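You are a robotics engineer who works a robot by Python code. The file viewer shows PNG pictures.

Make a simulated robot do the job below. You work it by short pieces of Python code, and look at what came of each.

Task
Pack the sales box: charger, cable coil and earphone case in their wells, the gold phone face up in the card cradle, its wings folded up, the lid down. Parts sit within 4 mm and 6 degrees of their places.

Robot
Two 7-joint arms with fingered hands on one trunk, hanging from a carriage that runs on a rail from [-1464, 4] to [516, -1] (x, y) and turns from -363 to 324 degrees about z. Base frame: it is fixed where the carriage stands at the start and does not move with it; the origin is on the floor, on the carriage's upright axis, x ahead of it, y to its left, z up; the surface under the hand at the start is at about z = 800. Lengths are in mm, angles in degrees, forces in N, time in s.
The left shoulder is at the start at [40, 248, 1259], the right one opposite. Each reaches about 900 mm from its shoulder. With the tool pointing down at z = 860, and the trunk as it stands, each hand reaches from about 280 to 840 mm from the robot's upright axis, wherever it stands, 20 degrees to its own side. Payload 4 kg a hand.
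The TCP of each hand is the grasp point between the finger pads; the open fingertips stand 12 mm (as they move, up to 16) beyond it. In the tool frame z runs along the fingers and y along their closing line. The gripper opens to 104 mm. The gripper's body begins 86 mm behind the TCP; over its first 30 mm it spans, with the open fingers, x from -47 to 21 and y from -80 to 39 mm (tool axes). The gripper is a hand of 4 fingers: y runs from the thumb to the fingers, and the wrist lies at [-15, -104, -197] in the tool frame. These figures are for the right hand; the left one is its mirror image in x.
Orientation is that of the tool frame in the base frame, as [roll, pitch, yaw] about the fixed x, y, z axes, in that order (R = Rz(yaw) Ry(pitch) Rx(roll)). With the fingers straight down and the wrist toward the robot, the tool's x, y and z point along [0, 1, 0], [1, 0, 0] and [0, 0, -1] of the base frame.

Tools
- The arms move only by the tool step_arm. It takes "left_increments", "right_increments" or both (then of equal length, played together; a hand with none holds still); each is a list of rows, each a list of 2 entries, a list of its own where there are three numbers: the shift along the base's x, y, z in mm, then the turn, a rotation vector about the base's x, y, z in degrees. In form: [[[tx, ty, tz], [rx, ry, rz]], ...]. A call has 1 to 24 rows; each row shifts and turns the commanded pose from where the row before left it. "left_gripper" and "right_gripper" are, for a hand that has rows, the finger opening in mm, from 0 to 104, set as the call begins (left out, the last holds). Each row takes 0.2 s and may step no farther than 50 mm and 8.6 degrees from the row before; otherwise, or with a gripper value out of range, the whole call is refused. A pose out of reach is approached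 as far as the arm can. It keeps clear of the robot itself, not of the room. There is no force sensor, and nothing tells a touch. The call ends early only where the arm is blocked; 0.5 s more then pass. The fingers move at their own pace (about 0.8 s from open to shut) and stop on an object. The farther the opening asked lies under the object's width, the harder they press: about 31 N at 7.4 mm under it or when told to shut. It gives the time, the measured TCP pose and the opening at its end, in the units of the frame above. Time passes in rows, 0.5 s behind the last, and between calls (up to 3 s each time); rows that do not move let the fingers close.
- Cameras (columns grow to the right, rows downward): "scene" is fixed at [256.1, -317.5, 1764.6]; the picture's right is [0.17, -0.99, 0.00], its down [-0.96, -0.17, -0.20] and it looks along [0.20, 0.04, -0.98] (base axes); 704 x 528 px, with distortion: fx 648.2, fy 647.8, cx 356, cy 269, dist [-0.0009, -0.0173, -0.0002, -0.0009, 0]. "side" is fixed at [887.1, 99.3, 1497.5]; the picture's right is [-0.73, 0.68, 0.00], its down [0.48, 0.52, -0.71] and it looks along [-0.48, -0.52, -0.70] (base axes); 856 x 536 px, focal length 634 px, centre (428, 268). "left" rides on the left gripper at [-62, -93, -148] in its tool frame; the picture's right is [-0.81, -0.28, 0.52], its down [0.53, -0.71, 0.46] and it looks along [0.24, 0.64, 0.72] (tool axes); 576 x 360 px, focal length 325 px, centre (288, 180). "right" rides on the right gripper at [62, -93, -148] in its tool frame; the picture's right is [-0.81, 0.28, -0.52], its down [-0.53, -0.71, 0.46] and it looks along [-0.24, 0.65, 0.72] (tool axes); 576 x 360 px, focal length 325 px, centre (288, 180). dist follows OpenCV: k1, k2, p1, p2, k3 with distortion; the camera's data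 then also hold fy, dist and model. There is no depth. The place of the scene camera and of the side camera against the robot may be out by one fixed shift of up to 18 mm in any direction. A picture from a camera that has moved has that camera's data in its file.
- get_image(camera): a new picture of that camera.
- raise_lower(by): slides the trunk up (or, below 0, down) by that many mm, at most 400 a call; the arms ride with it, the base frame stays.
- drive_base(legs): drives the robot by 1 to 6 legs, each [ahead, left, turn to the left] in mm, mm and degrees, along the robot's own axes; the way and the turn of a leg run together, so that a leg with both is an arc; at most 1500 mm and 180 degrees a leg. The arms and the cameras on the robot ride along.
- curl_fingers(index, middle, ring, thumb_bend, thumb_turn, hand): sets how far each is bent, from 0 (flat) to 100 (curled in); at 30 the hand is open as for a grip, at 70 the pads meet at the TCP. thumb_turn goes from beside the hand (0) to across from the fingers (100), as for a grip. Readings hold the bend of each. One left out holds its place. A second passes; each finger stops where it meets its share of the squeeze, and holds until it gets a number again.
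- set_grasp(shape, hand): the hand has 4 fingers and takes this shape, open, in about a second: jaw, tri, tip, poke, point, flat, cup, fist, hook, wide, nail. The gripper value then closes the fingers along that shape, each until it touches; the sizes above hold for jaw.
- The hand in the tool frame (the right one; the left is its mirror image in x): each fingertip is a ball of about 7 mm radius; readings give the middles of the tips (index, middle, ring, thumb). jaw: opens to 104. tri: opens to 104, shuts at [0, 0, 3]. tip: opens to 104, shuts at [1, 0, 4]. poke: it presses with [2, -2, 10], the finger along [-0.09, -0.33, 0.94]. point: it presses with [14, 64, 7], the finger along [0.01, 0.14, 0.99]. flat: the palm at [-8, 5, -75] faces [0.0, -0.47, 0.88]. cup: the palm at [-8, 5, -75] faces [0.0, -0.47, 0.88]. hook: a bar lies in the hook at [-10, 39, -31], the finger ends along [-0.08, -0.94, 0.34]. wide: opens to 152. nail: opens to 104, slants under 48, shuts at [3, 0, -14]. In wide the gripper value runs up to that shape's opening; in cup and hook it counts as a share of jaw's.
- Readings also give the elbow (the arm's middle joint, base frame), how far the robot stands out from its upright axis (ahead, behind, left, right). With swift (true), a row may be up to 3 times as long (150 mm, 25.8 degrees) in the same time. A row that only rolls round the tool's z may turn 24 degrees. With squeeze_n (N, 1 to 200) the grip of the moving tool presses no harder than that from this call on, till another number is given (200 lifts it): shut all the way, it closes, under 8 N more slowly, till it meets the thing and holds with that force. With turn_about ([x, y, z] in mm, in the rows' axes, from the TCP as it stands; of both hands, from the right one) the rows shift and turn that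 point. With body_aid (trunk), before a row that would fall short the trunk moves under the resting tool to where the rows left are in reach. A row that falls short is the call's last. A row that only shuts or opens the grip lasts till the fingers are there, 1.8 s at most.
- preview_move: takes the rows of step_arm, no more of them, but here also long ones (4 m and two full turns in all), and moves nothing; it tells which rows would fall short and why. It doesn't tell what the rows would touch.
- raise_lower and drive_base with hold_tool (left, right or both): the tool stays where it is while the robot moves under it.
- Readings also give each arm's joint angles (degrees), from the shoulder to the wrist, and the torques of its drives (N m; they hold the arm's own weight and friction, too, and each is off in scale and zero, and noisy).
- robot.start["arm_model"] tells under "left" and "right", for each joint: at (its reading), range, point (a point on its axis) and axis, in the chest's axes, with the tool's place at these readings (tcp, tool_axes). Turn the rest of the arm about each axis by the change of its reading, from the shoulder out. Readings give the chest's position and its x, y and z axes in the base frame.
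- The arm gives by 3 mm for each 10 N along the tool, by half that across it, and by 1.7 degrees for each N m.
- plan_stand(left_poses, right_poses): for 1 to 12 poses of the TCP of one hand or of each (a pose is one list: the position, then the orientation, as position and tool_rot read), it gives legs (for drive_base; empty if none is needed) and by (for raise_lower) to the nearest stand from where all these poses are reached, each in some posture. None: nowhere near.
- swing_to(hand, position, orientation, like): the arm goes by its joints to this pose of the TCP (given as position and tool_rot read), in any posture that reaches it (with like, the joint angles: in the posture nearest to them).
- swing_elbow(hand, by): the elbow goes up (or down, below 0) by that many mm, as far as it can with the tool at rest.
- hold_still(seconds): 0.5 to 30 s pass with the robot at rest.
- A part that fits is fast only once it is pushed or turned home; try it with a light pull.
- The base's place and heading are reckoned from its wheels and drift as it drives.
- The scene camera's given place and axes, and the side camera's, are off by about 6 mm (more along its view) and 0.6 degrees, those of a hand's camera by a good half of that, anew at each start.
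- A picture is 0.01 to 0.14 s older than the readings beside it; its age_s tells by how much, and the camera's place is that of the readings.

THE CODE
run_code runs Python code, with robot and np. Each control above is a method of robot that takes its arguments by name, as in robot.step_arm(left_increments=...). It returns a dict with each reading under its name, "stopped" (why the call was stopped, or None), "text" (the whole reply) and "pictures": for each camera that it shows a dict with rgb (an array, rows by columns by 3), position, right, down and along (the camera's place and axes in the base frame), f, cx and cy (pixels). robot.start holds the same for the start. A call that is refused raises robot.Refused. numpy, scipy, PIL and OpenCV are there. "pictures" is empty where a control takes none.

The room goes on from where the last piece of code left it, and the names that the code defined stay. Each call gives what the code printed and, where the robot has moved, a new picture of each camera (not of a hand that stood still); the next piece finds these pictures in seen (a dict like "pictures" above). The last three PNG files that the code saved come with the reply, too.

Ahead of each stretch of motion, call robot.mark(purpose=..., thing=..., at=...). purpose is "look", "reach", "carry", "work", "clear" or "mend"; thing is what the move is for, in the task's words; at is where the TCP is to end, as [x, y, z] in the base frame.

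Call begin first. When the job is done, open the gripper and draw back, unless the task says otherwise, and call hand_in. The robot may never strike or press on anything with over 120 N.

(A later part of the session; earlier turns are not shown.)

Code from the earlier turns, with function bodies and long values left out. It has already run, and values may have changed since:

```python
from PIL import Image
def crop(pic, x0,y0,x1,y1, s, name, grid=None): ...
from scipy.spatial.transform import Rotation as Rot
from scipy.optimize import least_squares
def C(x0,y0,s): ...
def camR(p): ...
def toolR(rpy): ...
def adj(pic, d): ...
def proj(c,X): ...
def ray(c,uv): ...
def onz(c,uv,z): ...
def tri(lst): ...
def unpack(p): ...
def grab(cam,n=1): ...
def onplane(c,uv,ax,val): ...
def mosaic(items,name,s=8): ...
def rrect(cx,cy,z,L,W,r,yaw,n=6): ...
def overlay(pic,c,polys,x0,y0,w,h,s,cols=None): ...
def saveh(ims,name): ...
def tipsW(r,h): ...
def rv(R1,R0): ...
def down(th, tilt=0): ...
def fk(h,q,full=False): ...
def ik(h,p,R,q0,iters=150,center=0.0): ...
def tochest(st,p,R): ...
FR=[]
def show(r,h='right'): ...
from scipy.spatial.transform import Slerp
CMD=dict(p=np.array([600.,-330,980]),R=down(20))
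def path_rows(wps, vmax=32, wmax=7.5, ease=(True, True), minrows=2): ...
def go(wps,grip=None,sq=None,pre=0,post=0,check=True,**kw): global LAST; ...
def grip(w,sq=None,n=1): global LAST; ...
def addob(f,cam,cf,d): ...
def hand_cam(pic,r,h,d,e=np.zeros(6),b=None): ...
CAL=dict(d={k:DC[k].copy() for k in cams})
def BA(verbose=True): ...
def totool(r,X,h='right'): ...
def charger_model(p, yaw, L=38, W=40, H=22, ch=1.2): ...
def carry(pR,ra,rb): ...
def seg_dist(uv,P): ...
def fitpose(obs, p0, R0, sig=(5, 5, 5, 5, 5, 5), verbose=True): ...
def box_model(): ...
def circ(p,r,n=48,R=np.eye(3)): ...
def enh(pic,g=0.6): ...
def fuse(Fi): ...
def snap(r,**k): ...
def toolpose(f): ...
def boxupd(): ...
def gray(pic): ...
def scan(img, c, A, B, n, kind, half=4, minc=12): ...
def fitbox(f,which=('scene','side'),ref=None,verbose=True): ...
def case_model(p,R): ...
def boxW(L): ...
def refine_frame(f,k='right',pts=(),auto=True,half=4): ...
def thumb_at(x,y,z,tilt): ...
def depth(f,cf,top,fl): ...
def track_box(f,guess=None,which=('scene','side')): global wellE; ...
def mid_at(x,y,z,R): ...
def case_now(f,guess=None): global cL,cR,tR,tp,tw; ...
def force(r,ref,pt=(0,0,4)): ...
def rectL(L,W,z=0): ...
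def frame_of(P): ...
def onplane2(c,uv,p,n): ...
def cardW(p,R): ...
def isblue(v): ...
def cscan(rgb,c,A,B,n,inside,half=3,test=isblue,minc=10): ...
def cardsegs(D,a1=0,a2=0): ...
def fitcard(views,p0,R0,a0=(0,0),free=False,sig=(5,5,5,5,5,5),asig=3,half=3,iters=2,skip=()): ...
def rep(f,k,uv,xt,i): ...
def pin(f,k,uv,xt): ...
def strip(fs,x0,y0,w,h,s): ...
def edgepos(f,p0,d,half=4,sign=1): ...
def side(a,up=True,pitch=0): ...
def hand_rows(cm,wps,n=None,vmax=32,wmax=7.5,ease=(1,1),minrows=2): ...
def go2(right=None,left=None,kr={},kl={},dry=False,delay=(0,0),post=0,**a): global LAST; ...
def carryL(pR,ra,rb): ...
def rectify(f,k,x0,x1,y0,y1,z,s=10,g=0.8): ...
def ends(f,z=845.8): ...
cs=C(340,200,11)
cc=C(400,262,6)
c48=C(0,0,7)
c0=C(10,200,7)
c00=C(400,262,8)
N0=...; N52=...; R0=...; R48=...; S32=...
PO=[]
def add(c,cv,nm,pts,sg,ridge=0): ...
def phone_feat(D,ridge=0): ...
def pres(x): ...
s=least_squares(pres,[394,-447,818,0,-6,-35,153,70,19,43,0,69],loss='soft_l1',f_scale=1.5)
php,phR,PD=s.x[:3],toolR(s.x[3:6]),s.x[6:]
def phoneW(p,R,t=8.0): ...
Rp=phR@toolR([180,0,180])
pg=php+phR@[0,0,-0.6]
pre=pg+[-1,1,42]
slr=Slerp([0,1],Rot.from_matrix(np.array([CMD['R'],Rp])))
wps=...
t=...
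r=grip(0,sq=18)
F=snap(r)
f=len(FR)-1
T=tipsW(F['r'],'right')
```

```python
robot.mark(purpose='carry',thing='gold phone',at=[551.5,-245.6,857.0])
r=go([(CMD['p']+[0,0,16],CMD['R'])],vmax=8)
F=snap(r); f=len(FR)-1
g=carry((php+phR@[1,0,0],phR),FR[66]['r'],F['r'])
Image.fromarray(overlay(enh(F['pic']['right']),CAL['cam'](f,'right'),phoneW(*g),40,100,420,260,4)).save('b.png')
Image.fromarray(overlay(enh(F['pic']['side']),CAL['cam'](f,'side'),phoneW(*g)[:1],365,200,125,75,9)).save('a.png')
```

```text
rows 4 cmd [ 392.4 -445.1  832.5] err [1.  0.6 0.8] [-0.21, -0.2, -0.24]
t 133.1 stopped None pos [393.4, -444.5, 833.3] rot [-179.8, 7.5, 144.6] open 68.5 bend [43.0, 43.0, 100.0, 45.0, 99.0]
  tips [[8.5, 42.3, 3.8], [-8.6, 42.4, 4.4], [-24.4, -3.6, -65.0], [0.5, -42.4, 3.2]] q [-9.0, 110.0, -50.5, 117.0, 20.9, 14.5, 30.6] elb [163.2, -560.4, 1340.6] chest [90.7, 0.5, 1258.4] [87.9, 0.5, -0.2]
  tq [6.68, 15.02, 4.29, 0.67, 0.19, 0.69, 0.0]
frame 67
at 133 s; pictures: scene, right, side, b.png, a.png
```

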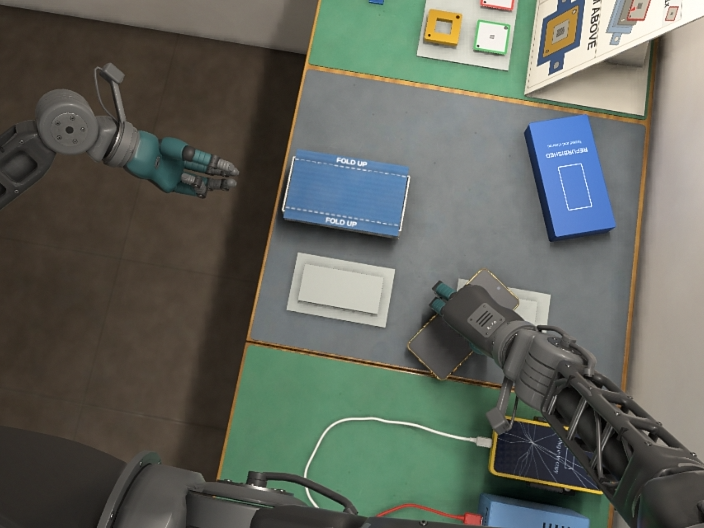

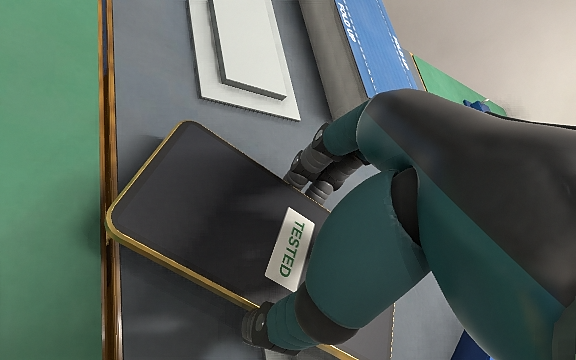

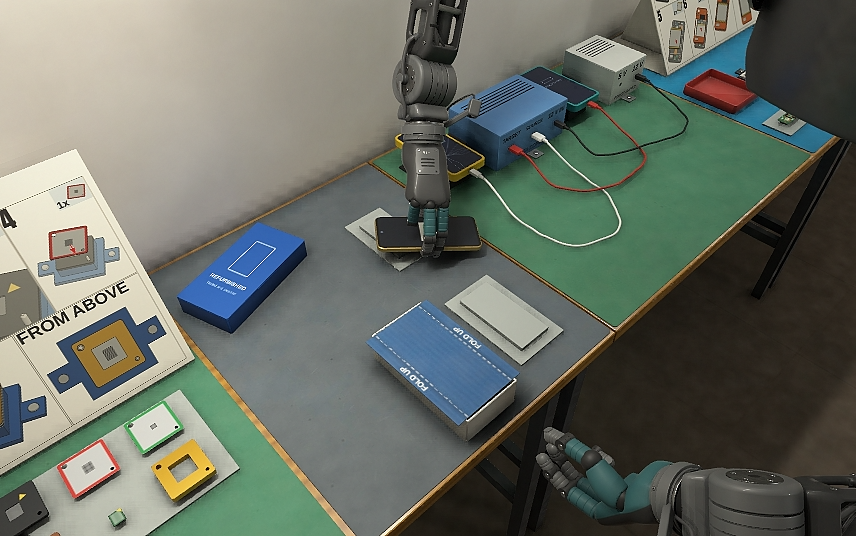

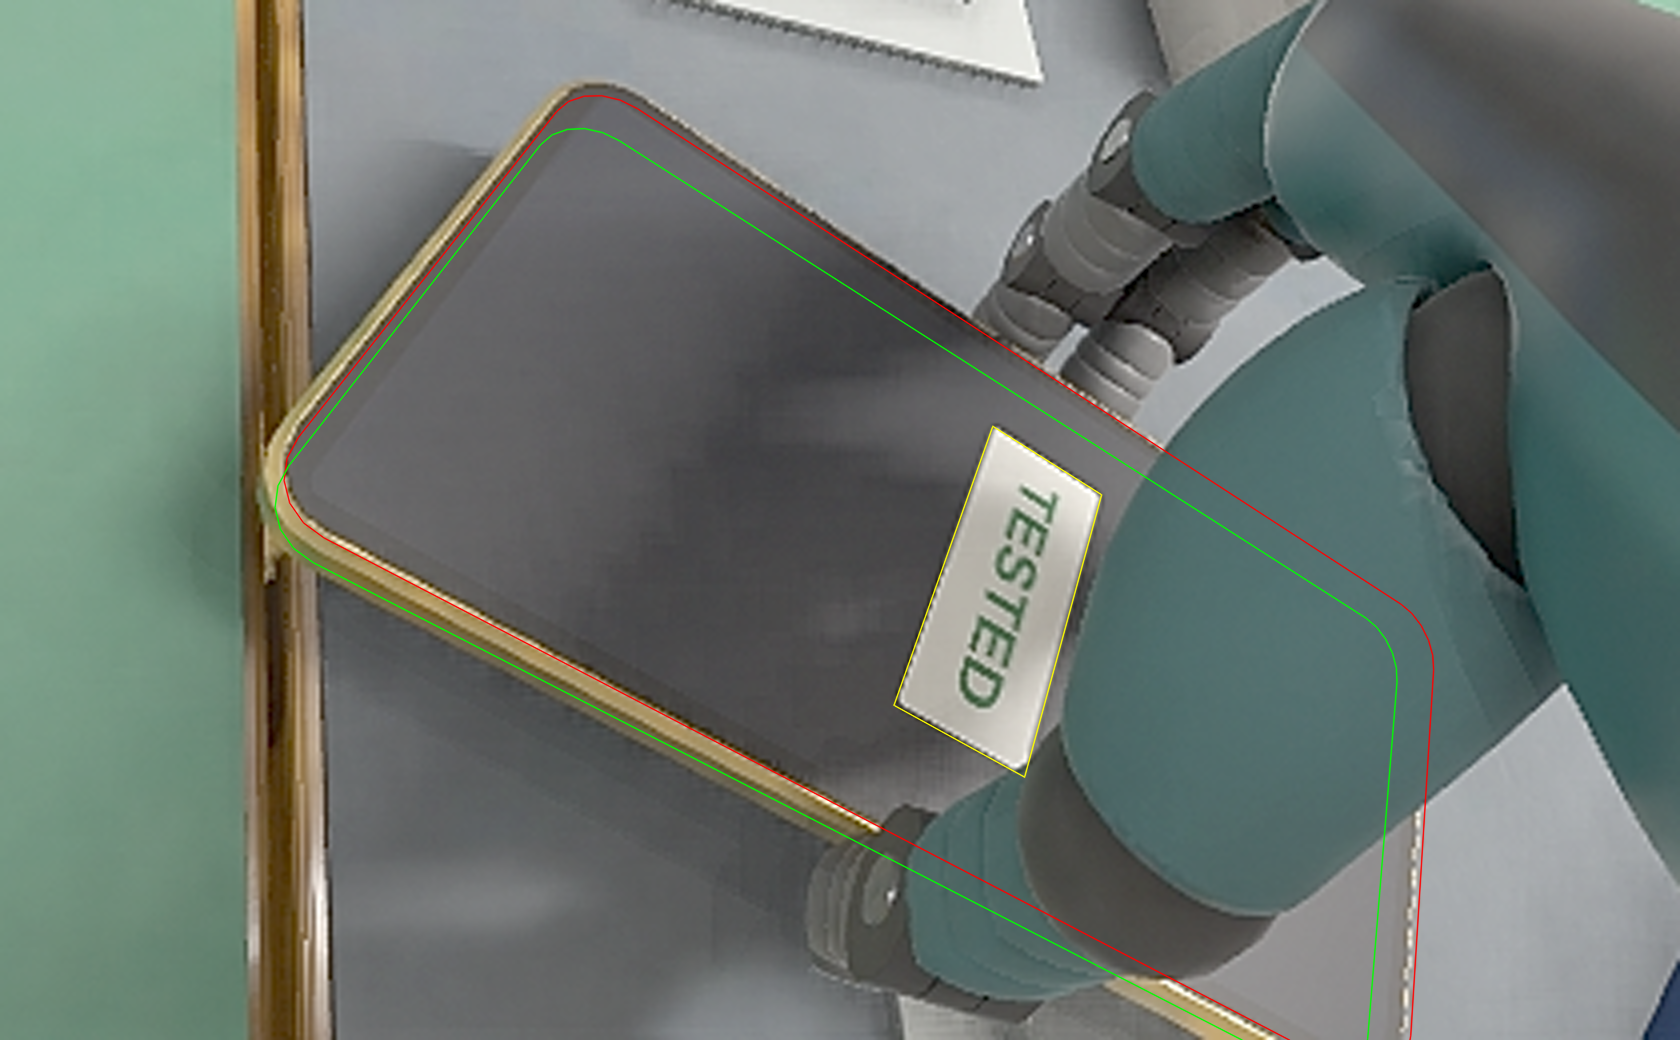

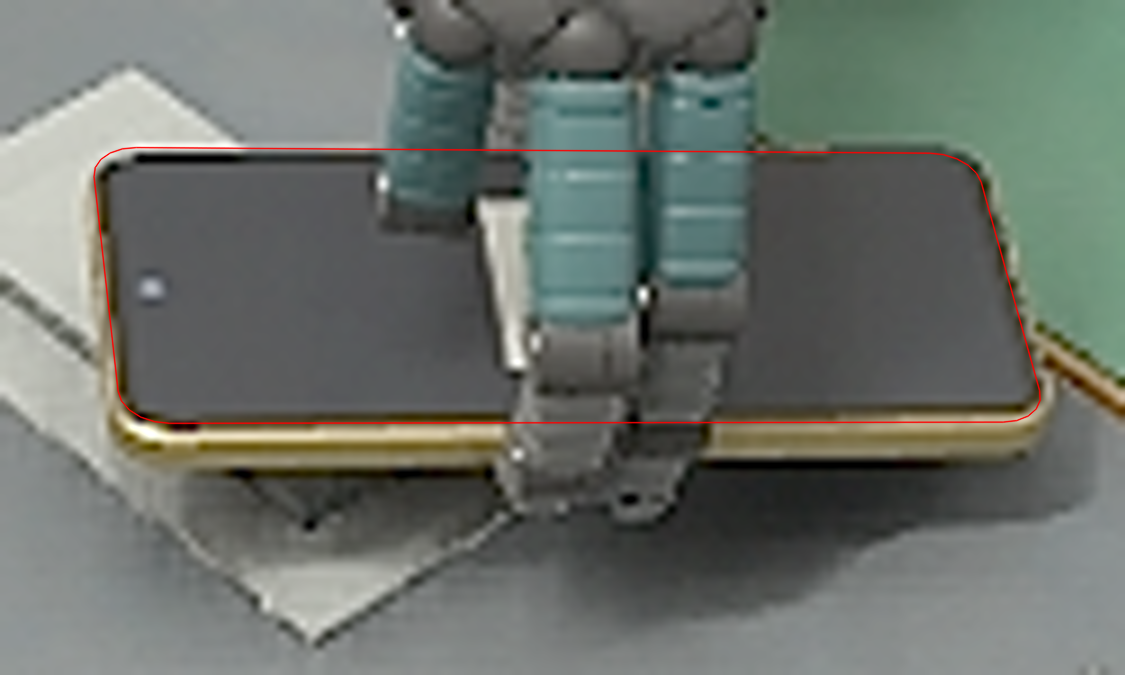

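```python
php67,phR67=g[0]+phR@[-0.4,0,0],g[1]@toolR([0,1.0,0])
tR=toolR([0,0,-89.7]); tp=np.array([552.0,-245.6,866.])
D=tR@phR67.T; Pm=np.array(FR[67]['r']['right_position'])
pg=D@(Pm-php67)+tp-[0.8,0,0]; Rg=D@CMD['R']; print(pg,Rot.from_matrix(Rg).as_euler('xyz',degrees=True))
slr=Slerp([0,1],Rot.from_matrix(np.array([CMD['R'],Rg])))
wps=[(CMD['p']+[10,14,38],slr(.12).as_matrix()),(np.array([485,-325,888.]),slr(.65).as_matrix()),(pg+[-5,-6,12],slr(.98).as_matrix()),(pg,Rg)]
r=go(wps,vmax=28)
F=snap(r); f=len(FR)-1
g=carry((php67,phR67),FR[67]['r'],F['r']); print(g[0])
Image.fromarray(overlay(enh(F['pic']['right']),CAL['cam'](f,'right'),phoneW(*g),40,80,420,280,4)).save('b.png')
saveh([overlay(enh(F['pic']['side']),CAL['cam'](f,'side'),phoneW(*g)[:1],360,285,170,160,5),overlay(F['pic']['scene'],CAL['cam'](f,'scene'),phoneW(*g)[:1],270,140,150,110,6)],'a.png')
```

```text
[ 551.5 -246.6  865.3] [180.    1.   90.3]
rows 12 cmd [ 551.5 -246.6  865.3] err [ 0.7  0.8 -0.3] [-0.1, 0.13, 0.07]
t 136.1 stopped None pos [552.2, -245.8, 865.0] rot [-179.9, 1.1, 90.4] open 68.4 bend [43.0, 43.0, 100.0, 45.0, 99.0]
  tips [[8.5, 42.3, 3.8], [-7.8, 42.2, 4.2], [-24.4, -3.6, -65.0], [0.5, -42.4, 3.2]] q [21.1, 60.7, -48.6, 123.6, 22.2, -66.0, 59.3] elb [214.5, -519.3, 1101.2] chest [91.0, -1.0, 1260.5] [87.9, 0.6, -0.2]
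  tq [10.49, 8.12, 7.68, 5.75, -0.74, 0.54, 0.05]
frame 68
[ 552.1 -245.6  865.3]
at 136 s; pictures: scene, right, side, b.png, a.png
```

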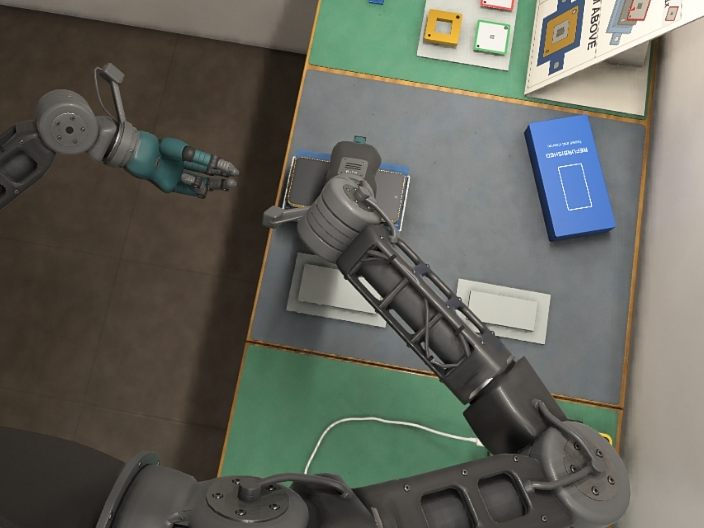

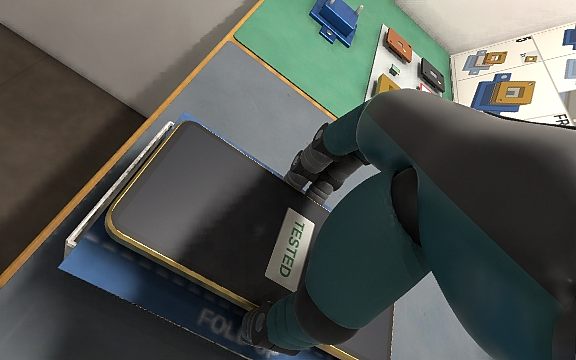

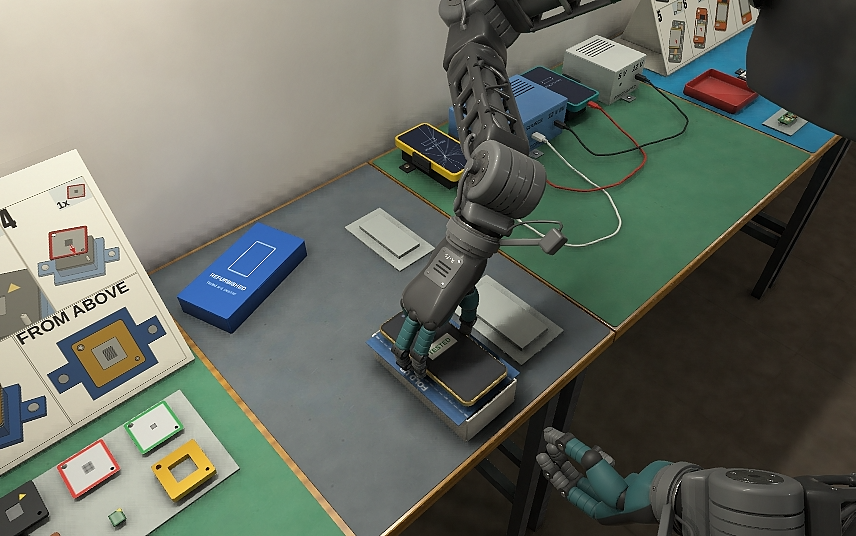

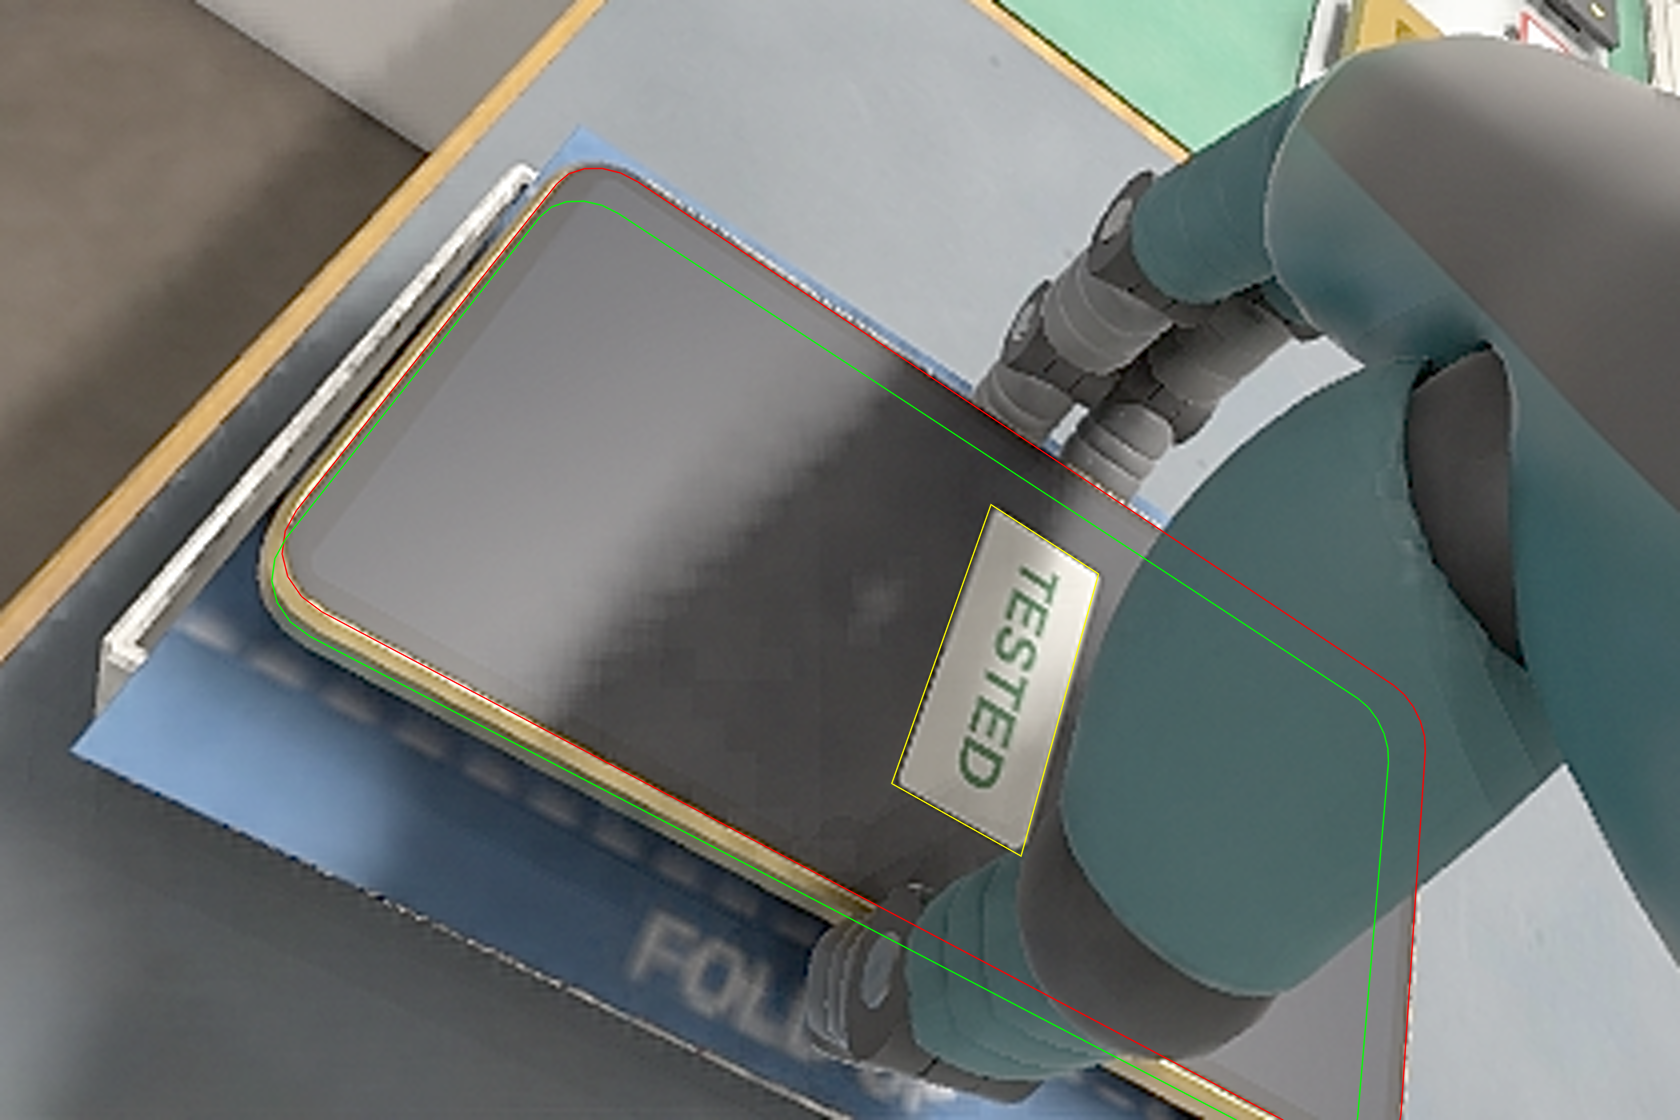

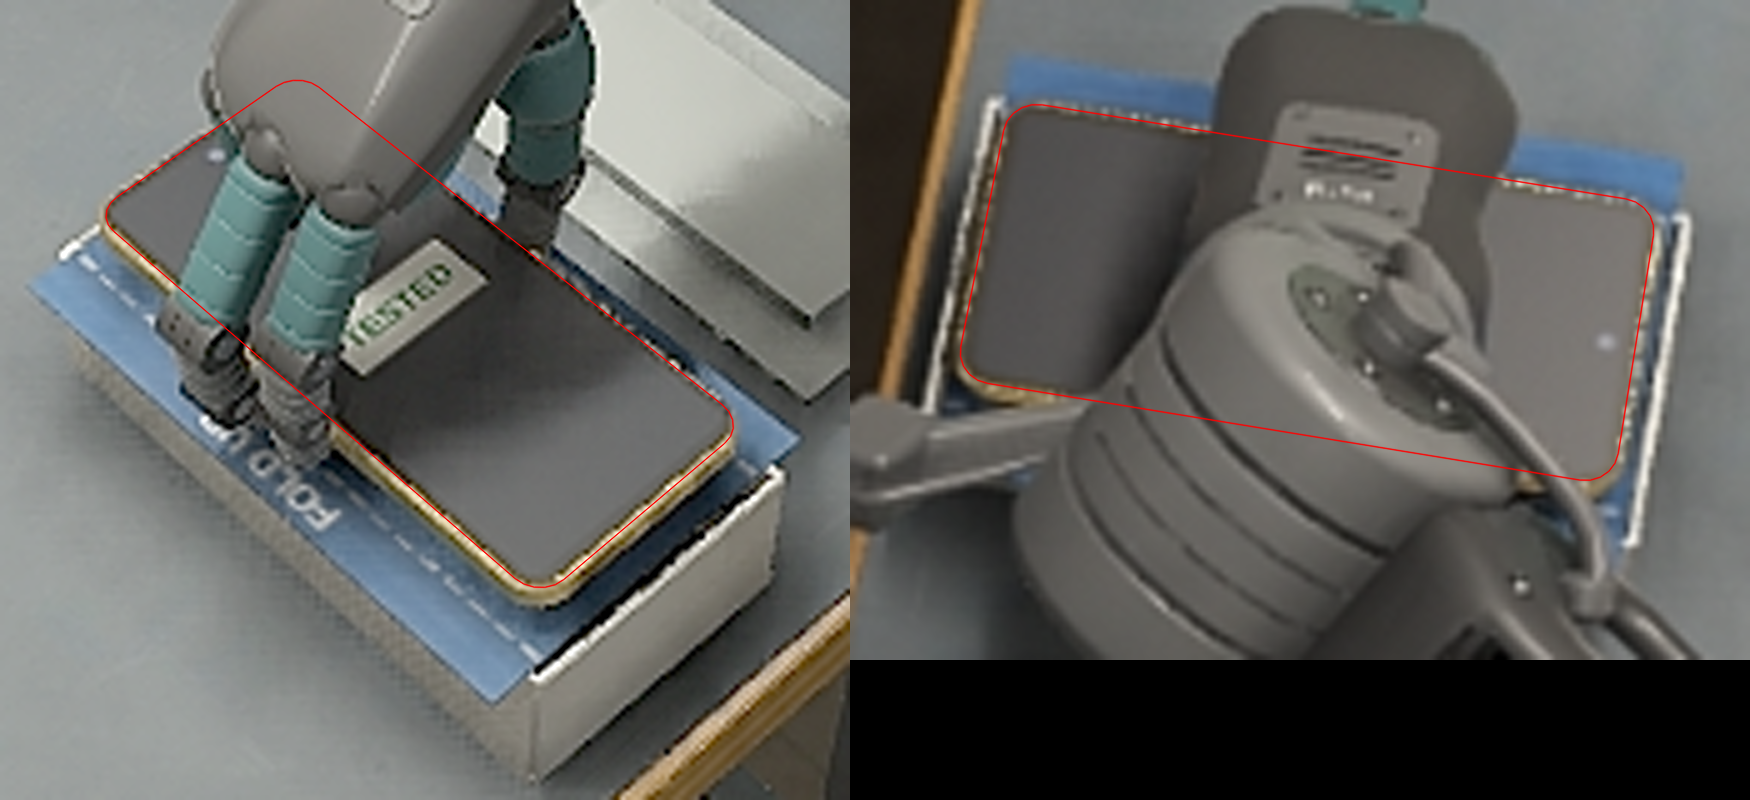

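```python
php68,phR68=g
r=go([(CMD['p']+[0.2,0,-6.0],CMD['R'])],grip=0,sq=6,vmax=3)
F=snap(r); f=len(FR)-1
g=carry((php68,phR68),FR[68]['r'],F['r']); print(g[0]); print(tipsW(F['r'],'right'))
Image.fromarray(overlay(enh(F['pic']['right']),CAL['cam'](f,'right'),phoneW(*g),40,80,420,280,4)).save('b.png')
saveh([overlay(enh(F['pic']['side']),CAL['cam'](f,'side'),phoneW(*g)[:1],360,285,170,160,5),overlay(F['pic']['scene'],CAL['cam'](f,'scene'),phoneW(*g)[:1],270,140,150,110,6)],'a.png')
Image.fromarray(overlay(enh(F['pic']['left']),CAL['cam'](f,'left'),[],280,190,200,170,6)).save('c.png')
```

```text
rows 4 cmd [ 551.7 -246.6  859.3] err [0.8 0.7 0.6] [-0.1, 0.03, 0.07]
t 137.1 stopped None pos [552.5, -245.9, 859.9] rot [-180.0, 1.1, 90.4] open 70.3 bend [43.0, 43.0, 100.0, 43.0, 99.0]
  tips [[8.5, 42.3, 3.8], [-7.8, 42.2, 4.2], [-24.4, -3.6, -65.0], [0.1, -44.2, 2.9]] q [20.8, 60.3, -48.9, 123.0, 21.5, -65.7, 59.4] elb [210.2, -519.0, 1098.9] chest [91.1, -0.9, 1260.5] [87.9, 0.5, -0.2]
  tq [10.83, 7.93, 7.49, 5.32, -0.65, 0.56, 0.06]
frame 69
[ 552.1 -245.3  860. ]
[[ 594.6 -237.6  855.4]
 [ 594.6 -253.9  855.3]
 [ 548.9 -269.5  924.8]
 [ 508.2 -246.5  856.5]]
at 137 s; pictures: scene, right, side, b.png, a.png, c.png
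```

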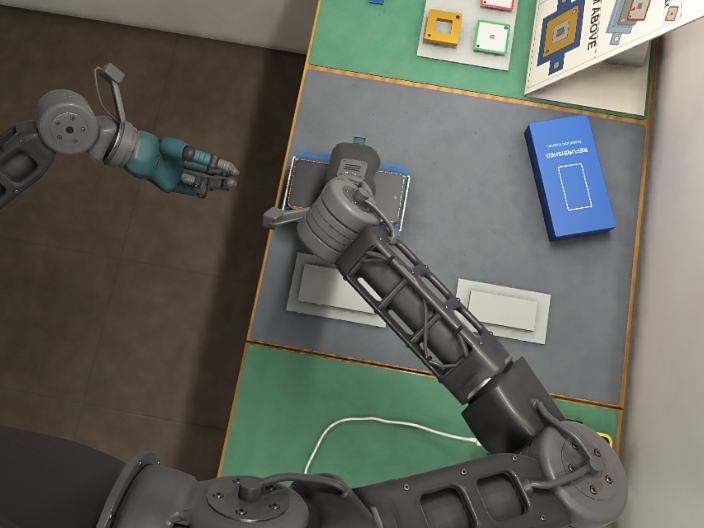

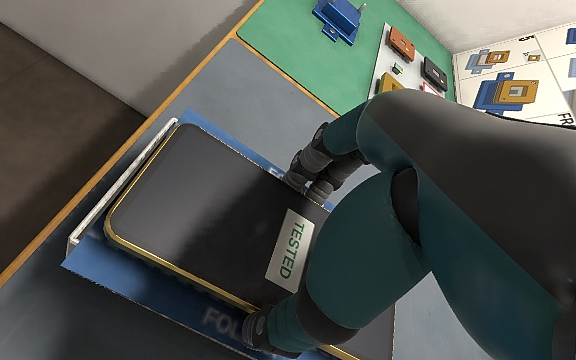

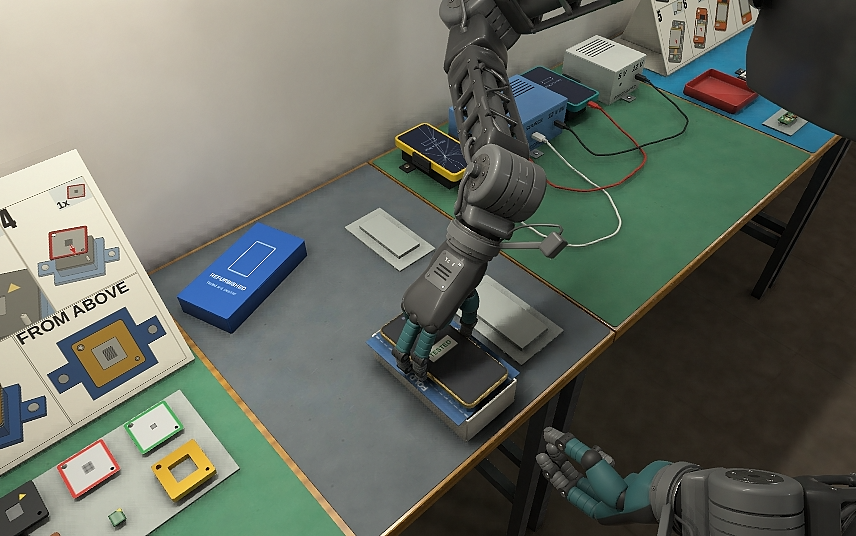

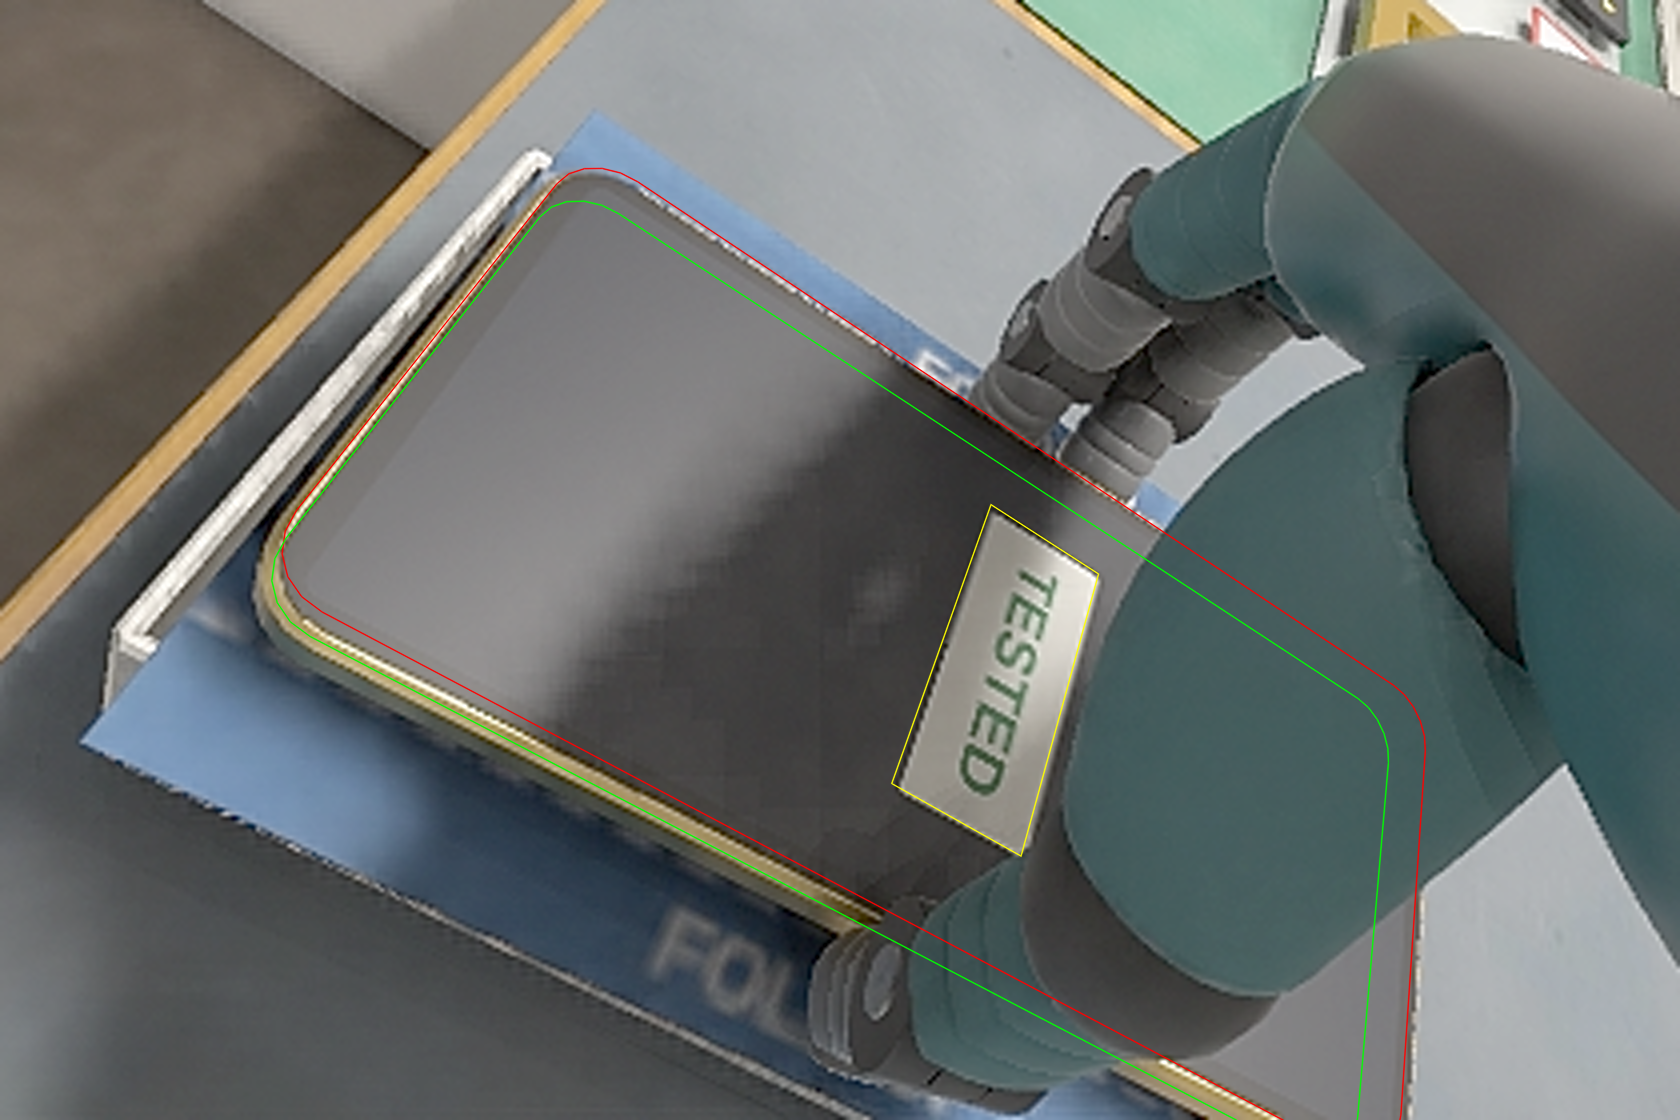

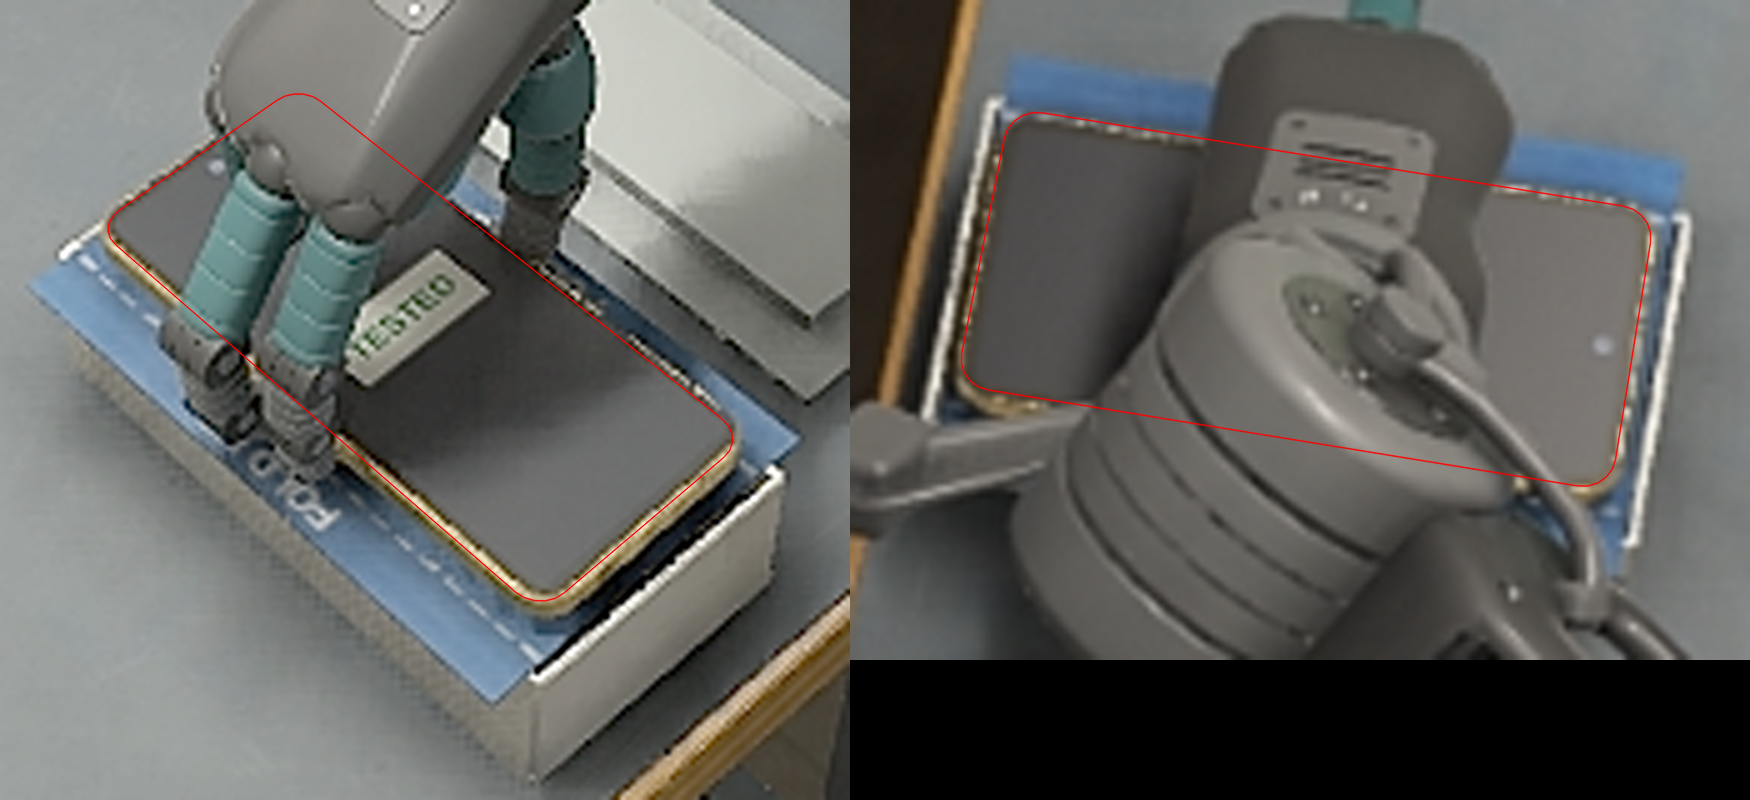

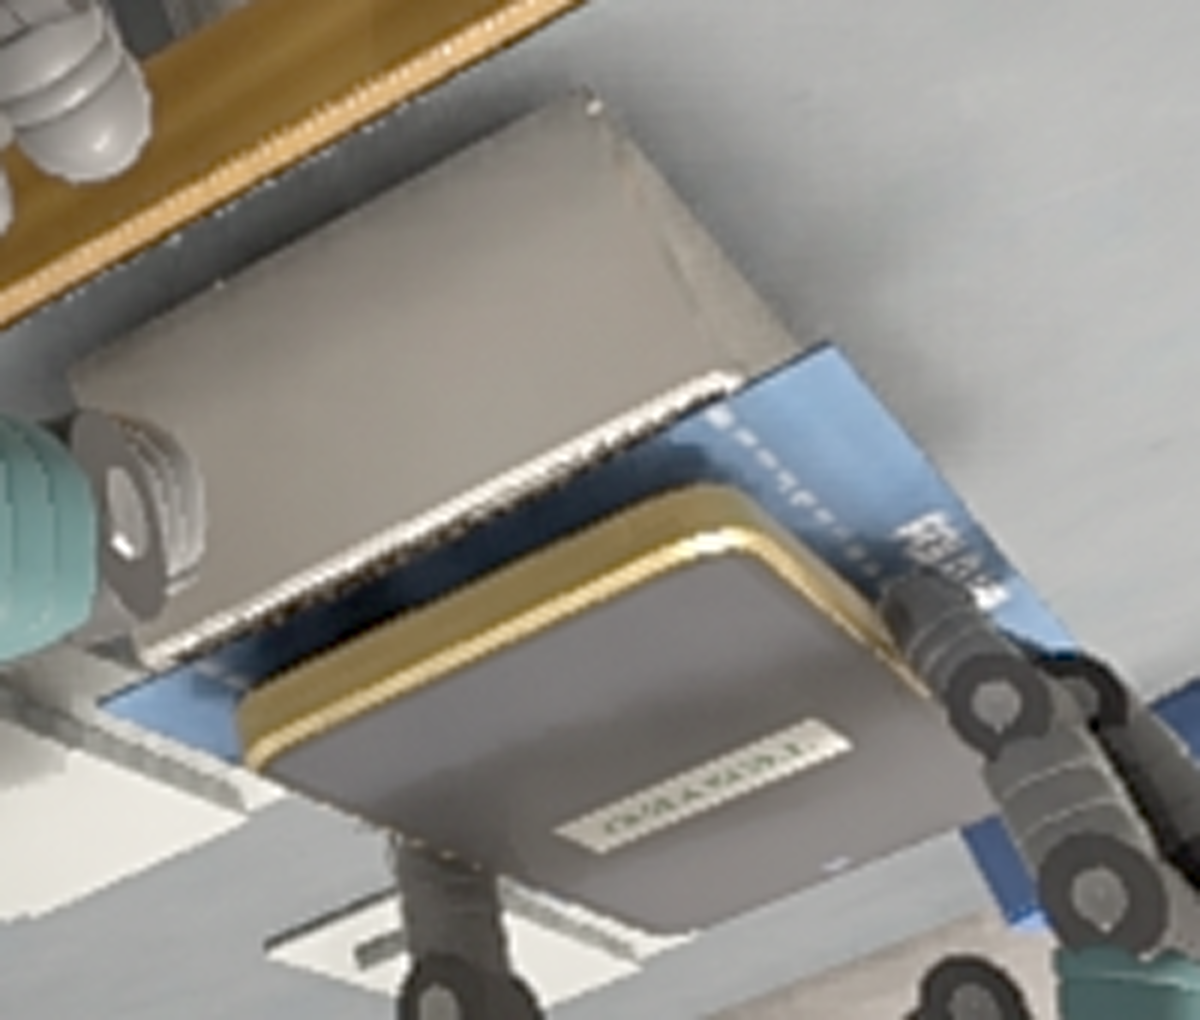

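```python
import inspect
F=FR[-1]
print(F['pic'].keys())
from PIL import Image
ims=[]
for k,(x0,y0,w,h,s) in dict(side=(360,285,170,160,5),scene=(270,140,150,110,6),right=(40,80,420,280,2)).items():
    im=Image.fromarray(F['pic'][k]['rgb']).crop((x0,y0,x0+w,y0+h)).resize((w*s,h*s),Image.BICUBIC)
    im.save(f'v_{k}.png')
```

```text
dict_keys(['right', 'side', 'scene', 'left'])
at 137 s; pictures: v_side.png, v_scene.png, v_right.png
```

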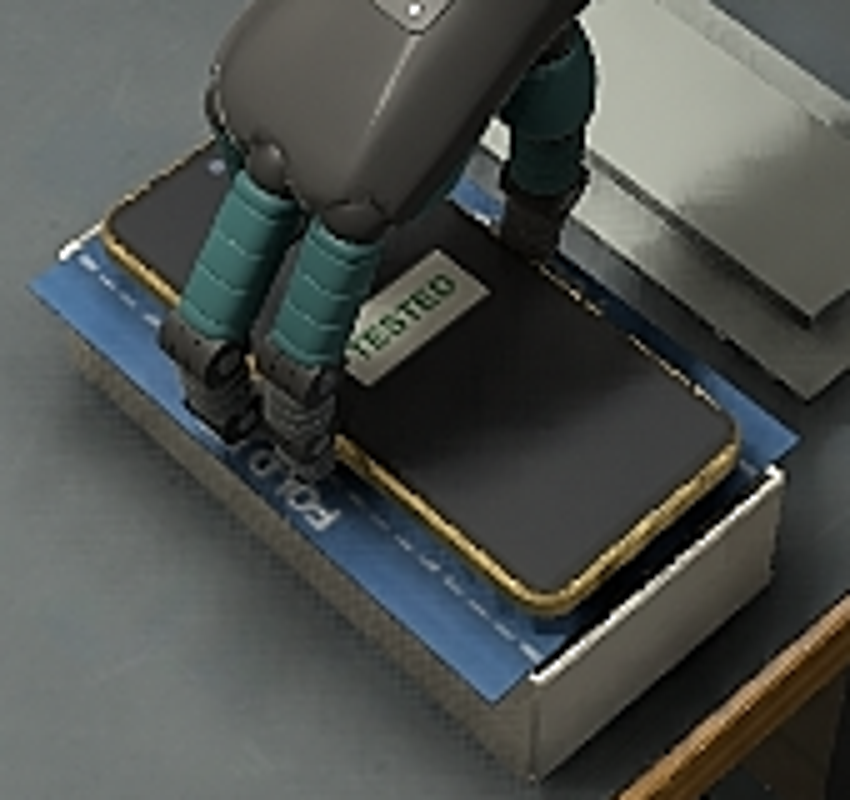

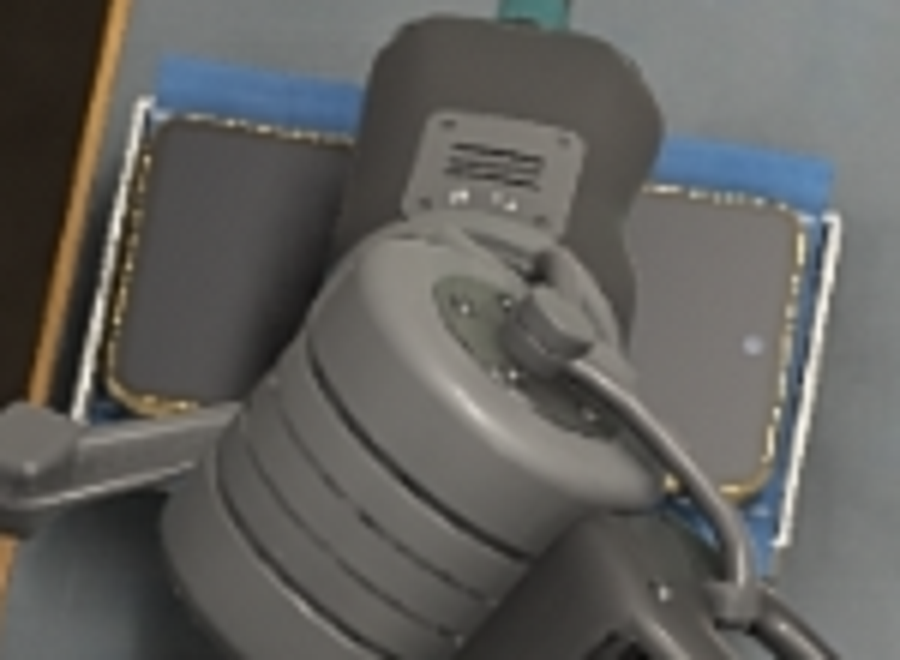

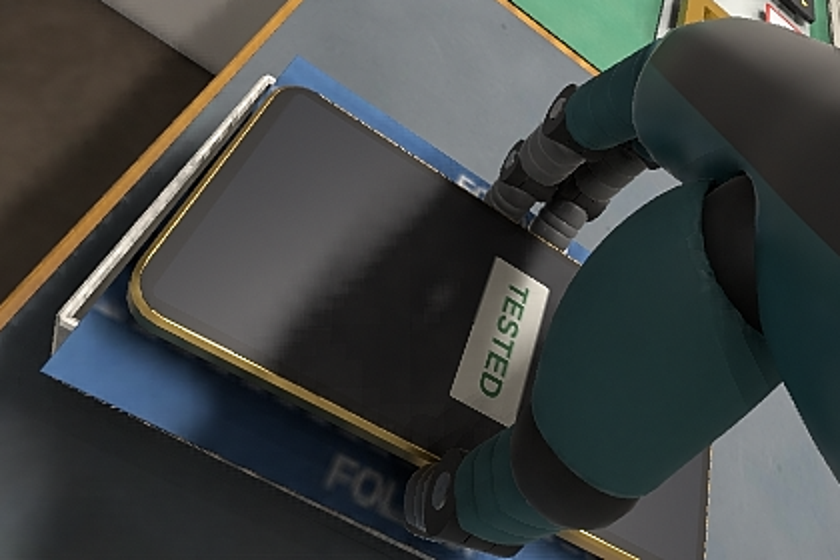

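```python
robot.mark(purpose='carry',thing='gold phone',at=[552.7,-246.6,857.8])
r=go([(np.array([552.6,-246.7,857.8]),CMD['R'])],minrows=2)
print(tipsW(r,'right'))
F=snap(r)
p,R=carry((php68,phR68),FR[68]['r'],r); print(p)
ims=[overlay(F['pic']['side'],CAL['cam'](len(FR)-1,'side'),phoneW(p,R),360,285,170,160,5)]
saveh(ims,'a.png')
```

```text
rows 2 cmd [ 552.6 -246.7  857.8] err [0.4 0.1 0.7] [-0.1, 0.03, 0.07]
t 137.7 stopped None pos [553.0, -246.6, 858.5] rot [-180.0, 1.1, 90.4] open 69.7 bend [43.0, 43.0, 100.0, 43.0, 99.0]
  tips [[8.5, 42.3, 3.8], [-9.1, 41.3, 3.0], [-24.4, -3.6, -65.0], [0.1, -44.2, 2.9]] q [20.8, 60.1, -49.0, 122.8, 21.5, -65.6, 59.3] elb [215.1, -517.2, 1100.6] chest [91.1, -0.9, 1260.5] [87.9, 0.5, -0.2]
  tq [11.12, 7.55, 7.41, 5.06, -0.69, 0.51, 0.05]
[[ 595.2 -237.9  854.5]
 [ 594.4 -255.5  855.7]
 [ 549.6 -269.8  924. ]
 [ 508.8 -246.9  855.6]]
frame 70
[ 552.7 -245.6  859.2]
at 138 s; pictures: scene, side, a.png
```

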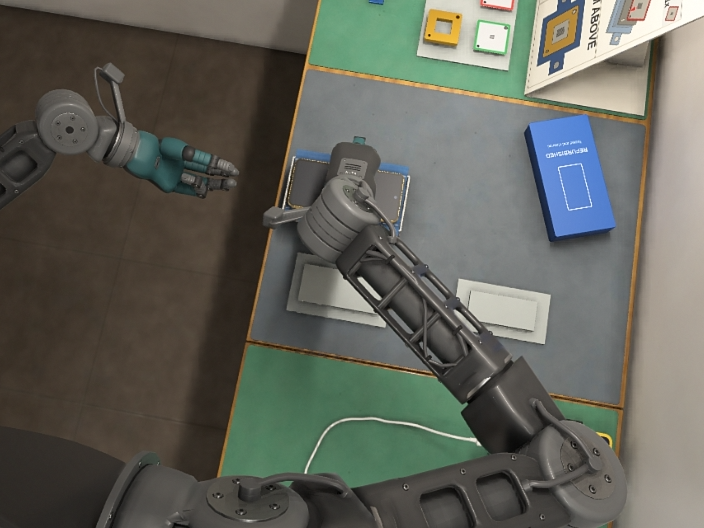

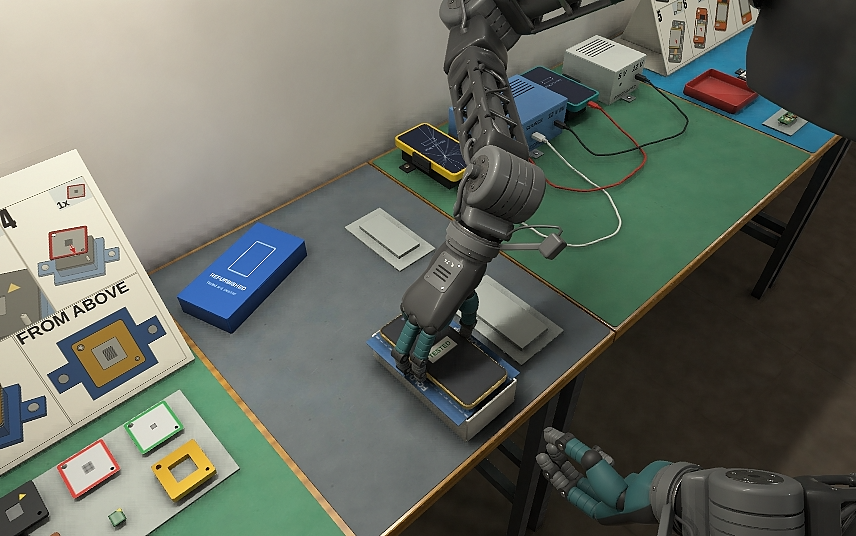

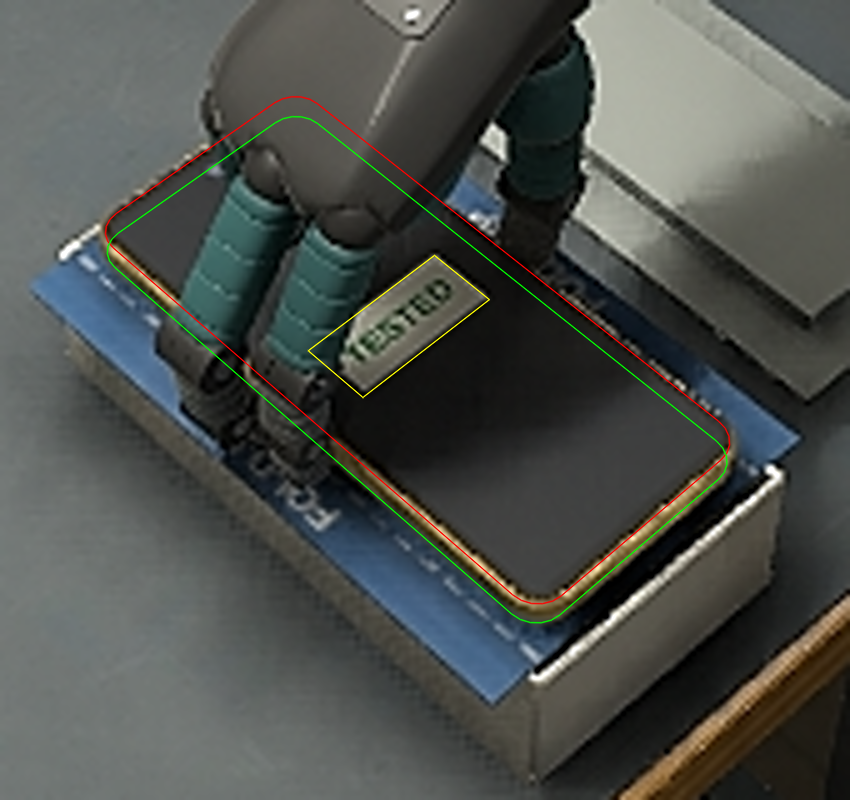

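```python
robot.mark(purpose='clear',thing='gold phone',at=[552.6,-246.7,857.8])
r=grip(82,n=1)
print(tipsW(r,'right'))
F=snap(r); f=len(FR)-1
p=np.array([552.2,-245.6,854.4]); 
ims=[overlay(F['pic']['side'],CAL['cam'](f,'side'),phoneW(p,R),360,285,170,160,5)]
saveh(ims,'a.png')
saveh([overlay(F['pic']['right'],CAL['cam'](f,'right'),phoneW(p,R),40,80,420,280,3)],'b.png')
saveh([overlay(F['pic']['scene'],CAL['cam'](f,'scene'),phoneW(p,R),270,140,150,110,6)],'c.png')
```

```text
t 138.9 stopped None pos [553.1, -246.6, 858.5] rot [-180.0, 1.1, 90.4] open 81.2 bend [39.0, 39.0, 96.0, 39.0, 99.0]
  tips [[9.0, 48.2, 3.7], [-8.4, 47.7, 4.4], [-25.0, -7.4, -55.7], [-0.3, -50.6, 2.3]] q [20.8, 60.1, -49.0, 122.8, 21.5, -65.5, 59.3] elb [215.1, -517.2, 1100.6] chest [91.2, -1.0, 1260.5] [87.9, 0.5, -0.2]
  tq [10.23, 7.67, 6.78, 4.99, -0.51, 0.33, 0.06]
  err [0.5 0.1 0.7]
[[ 601.2 -237.3  854.6]
 [ 600.9 -254.7  854.3]
 [ 545.9 -270.6  914.7]
 [ 502.5 -247.3  856.2]]
frame 71
at 139 s; pictures: scene, right, side, a.png, b.png, c.png
```

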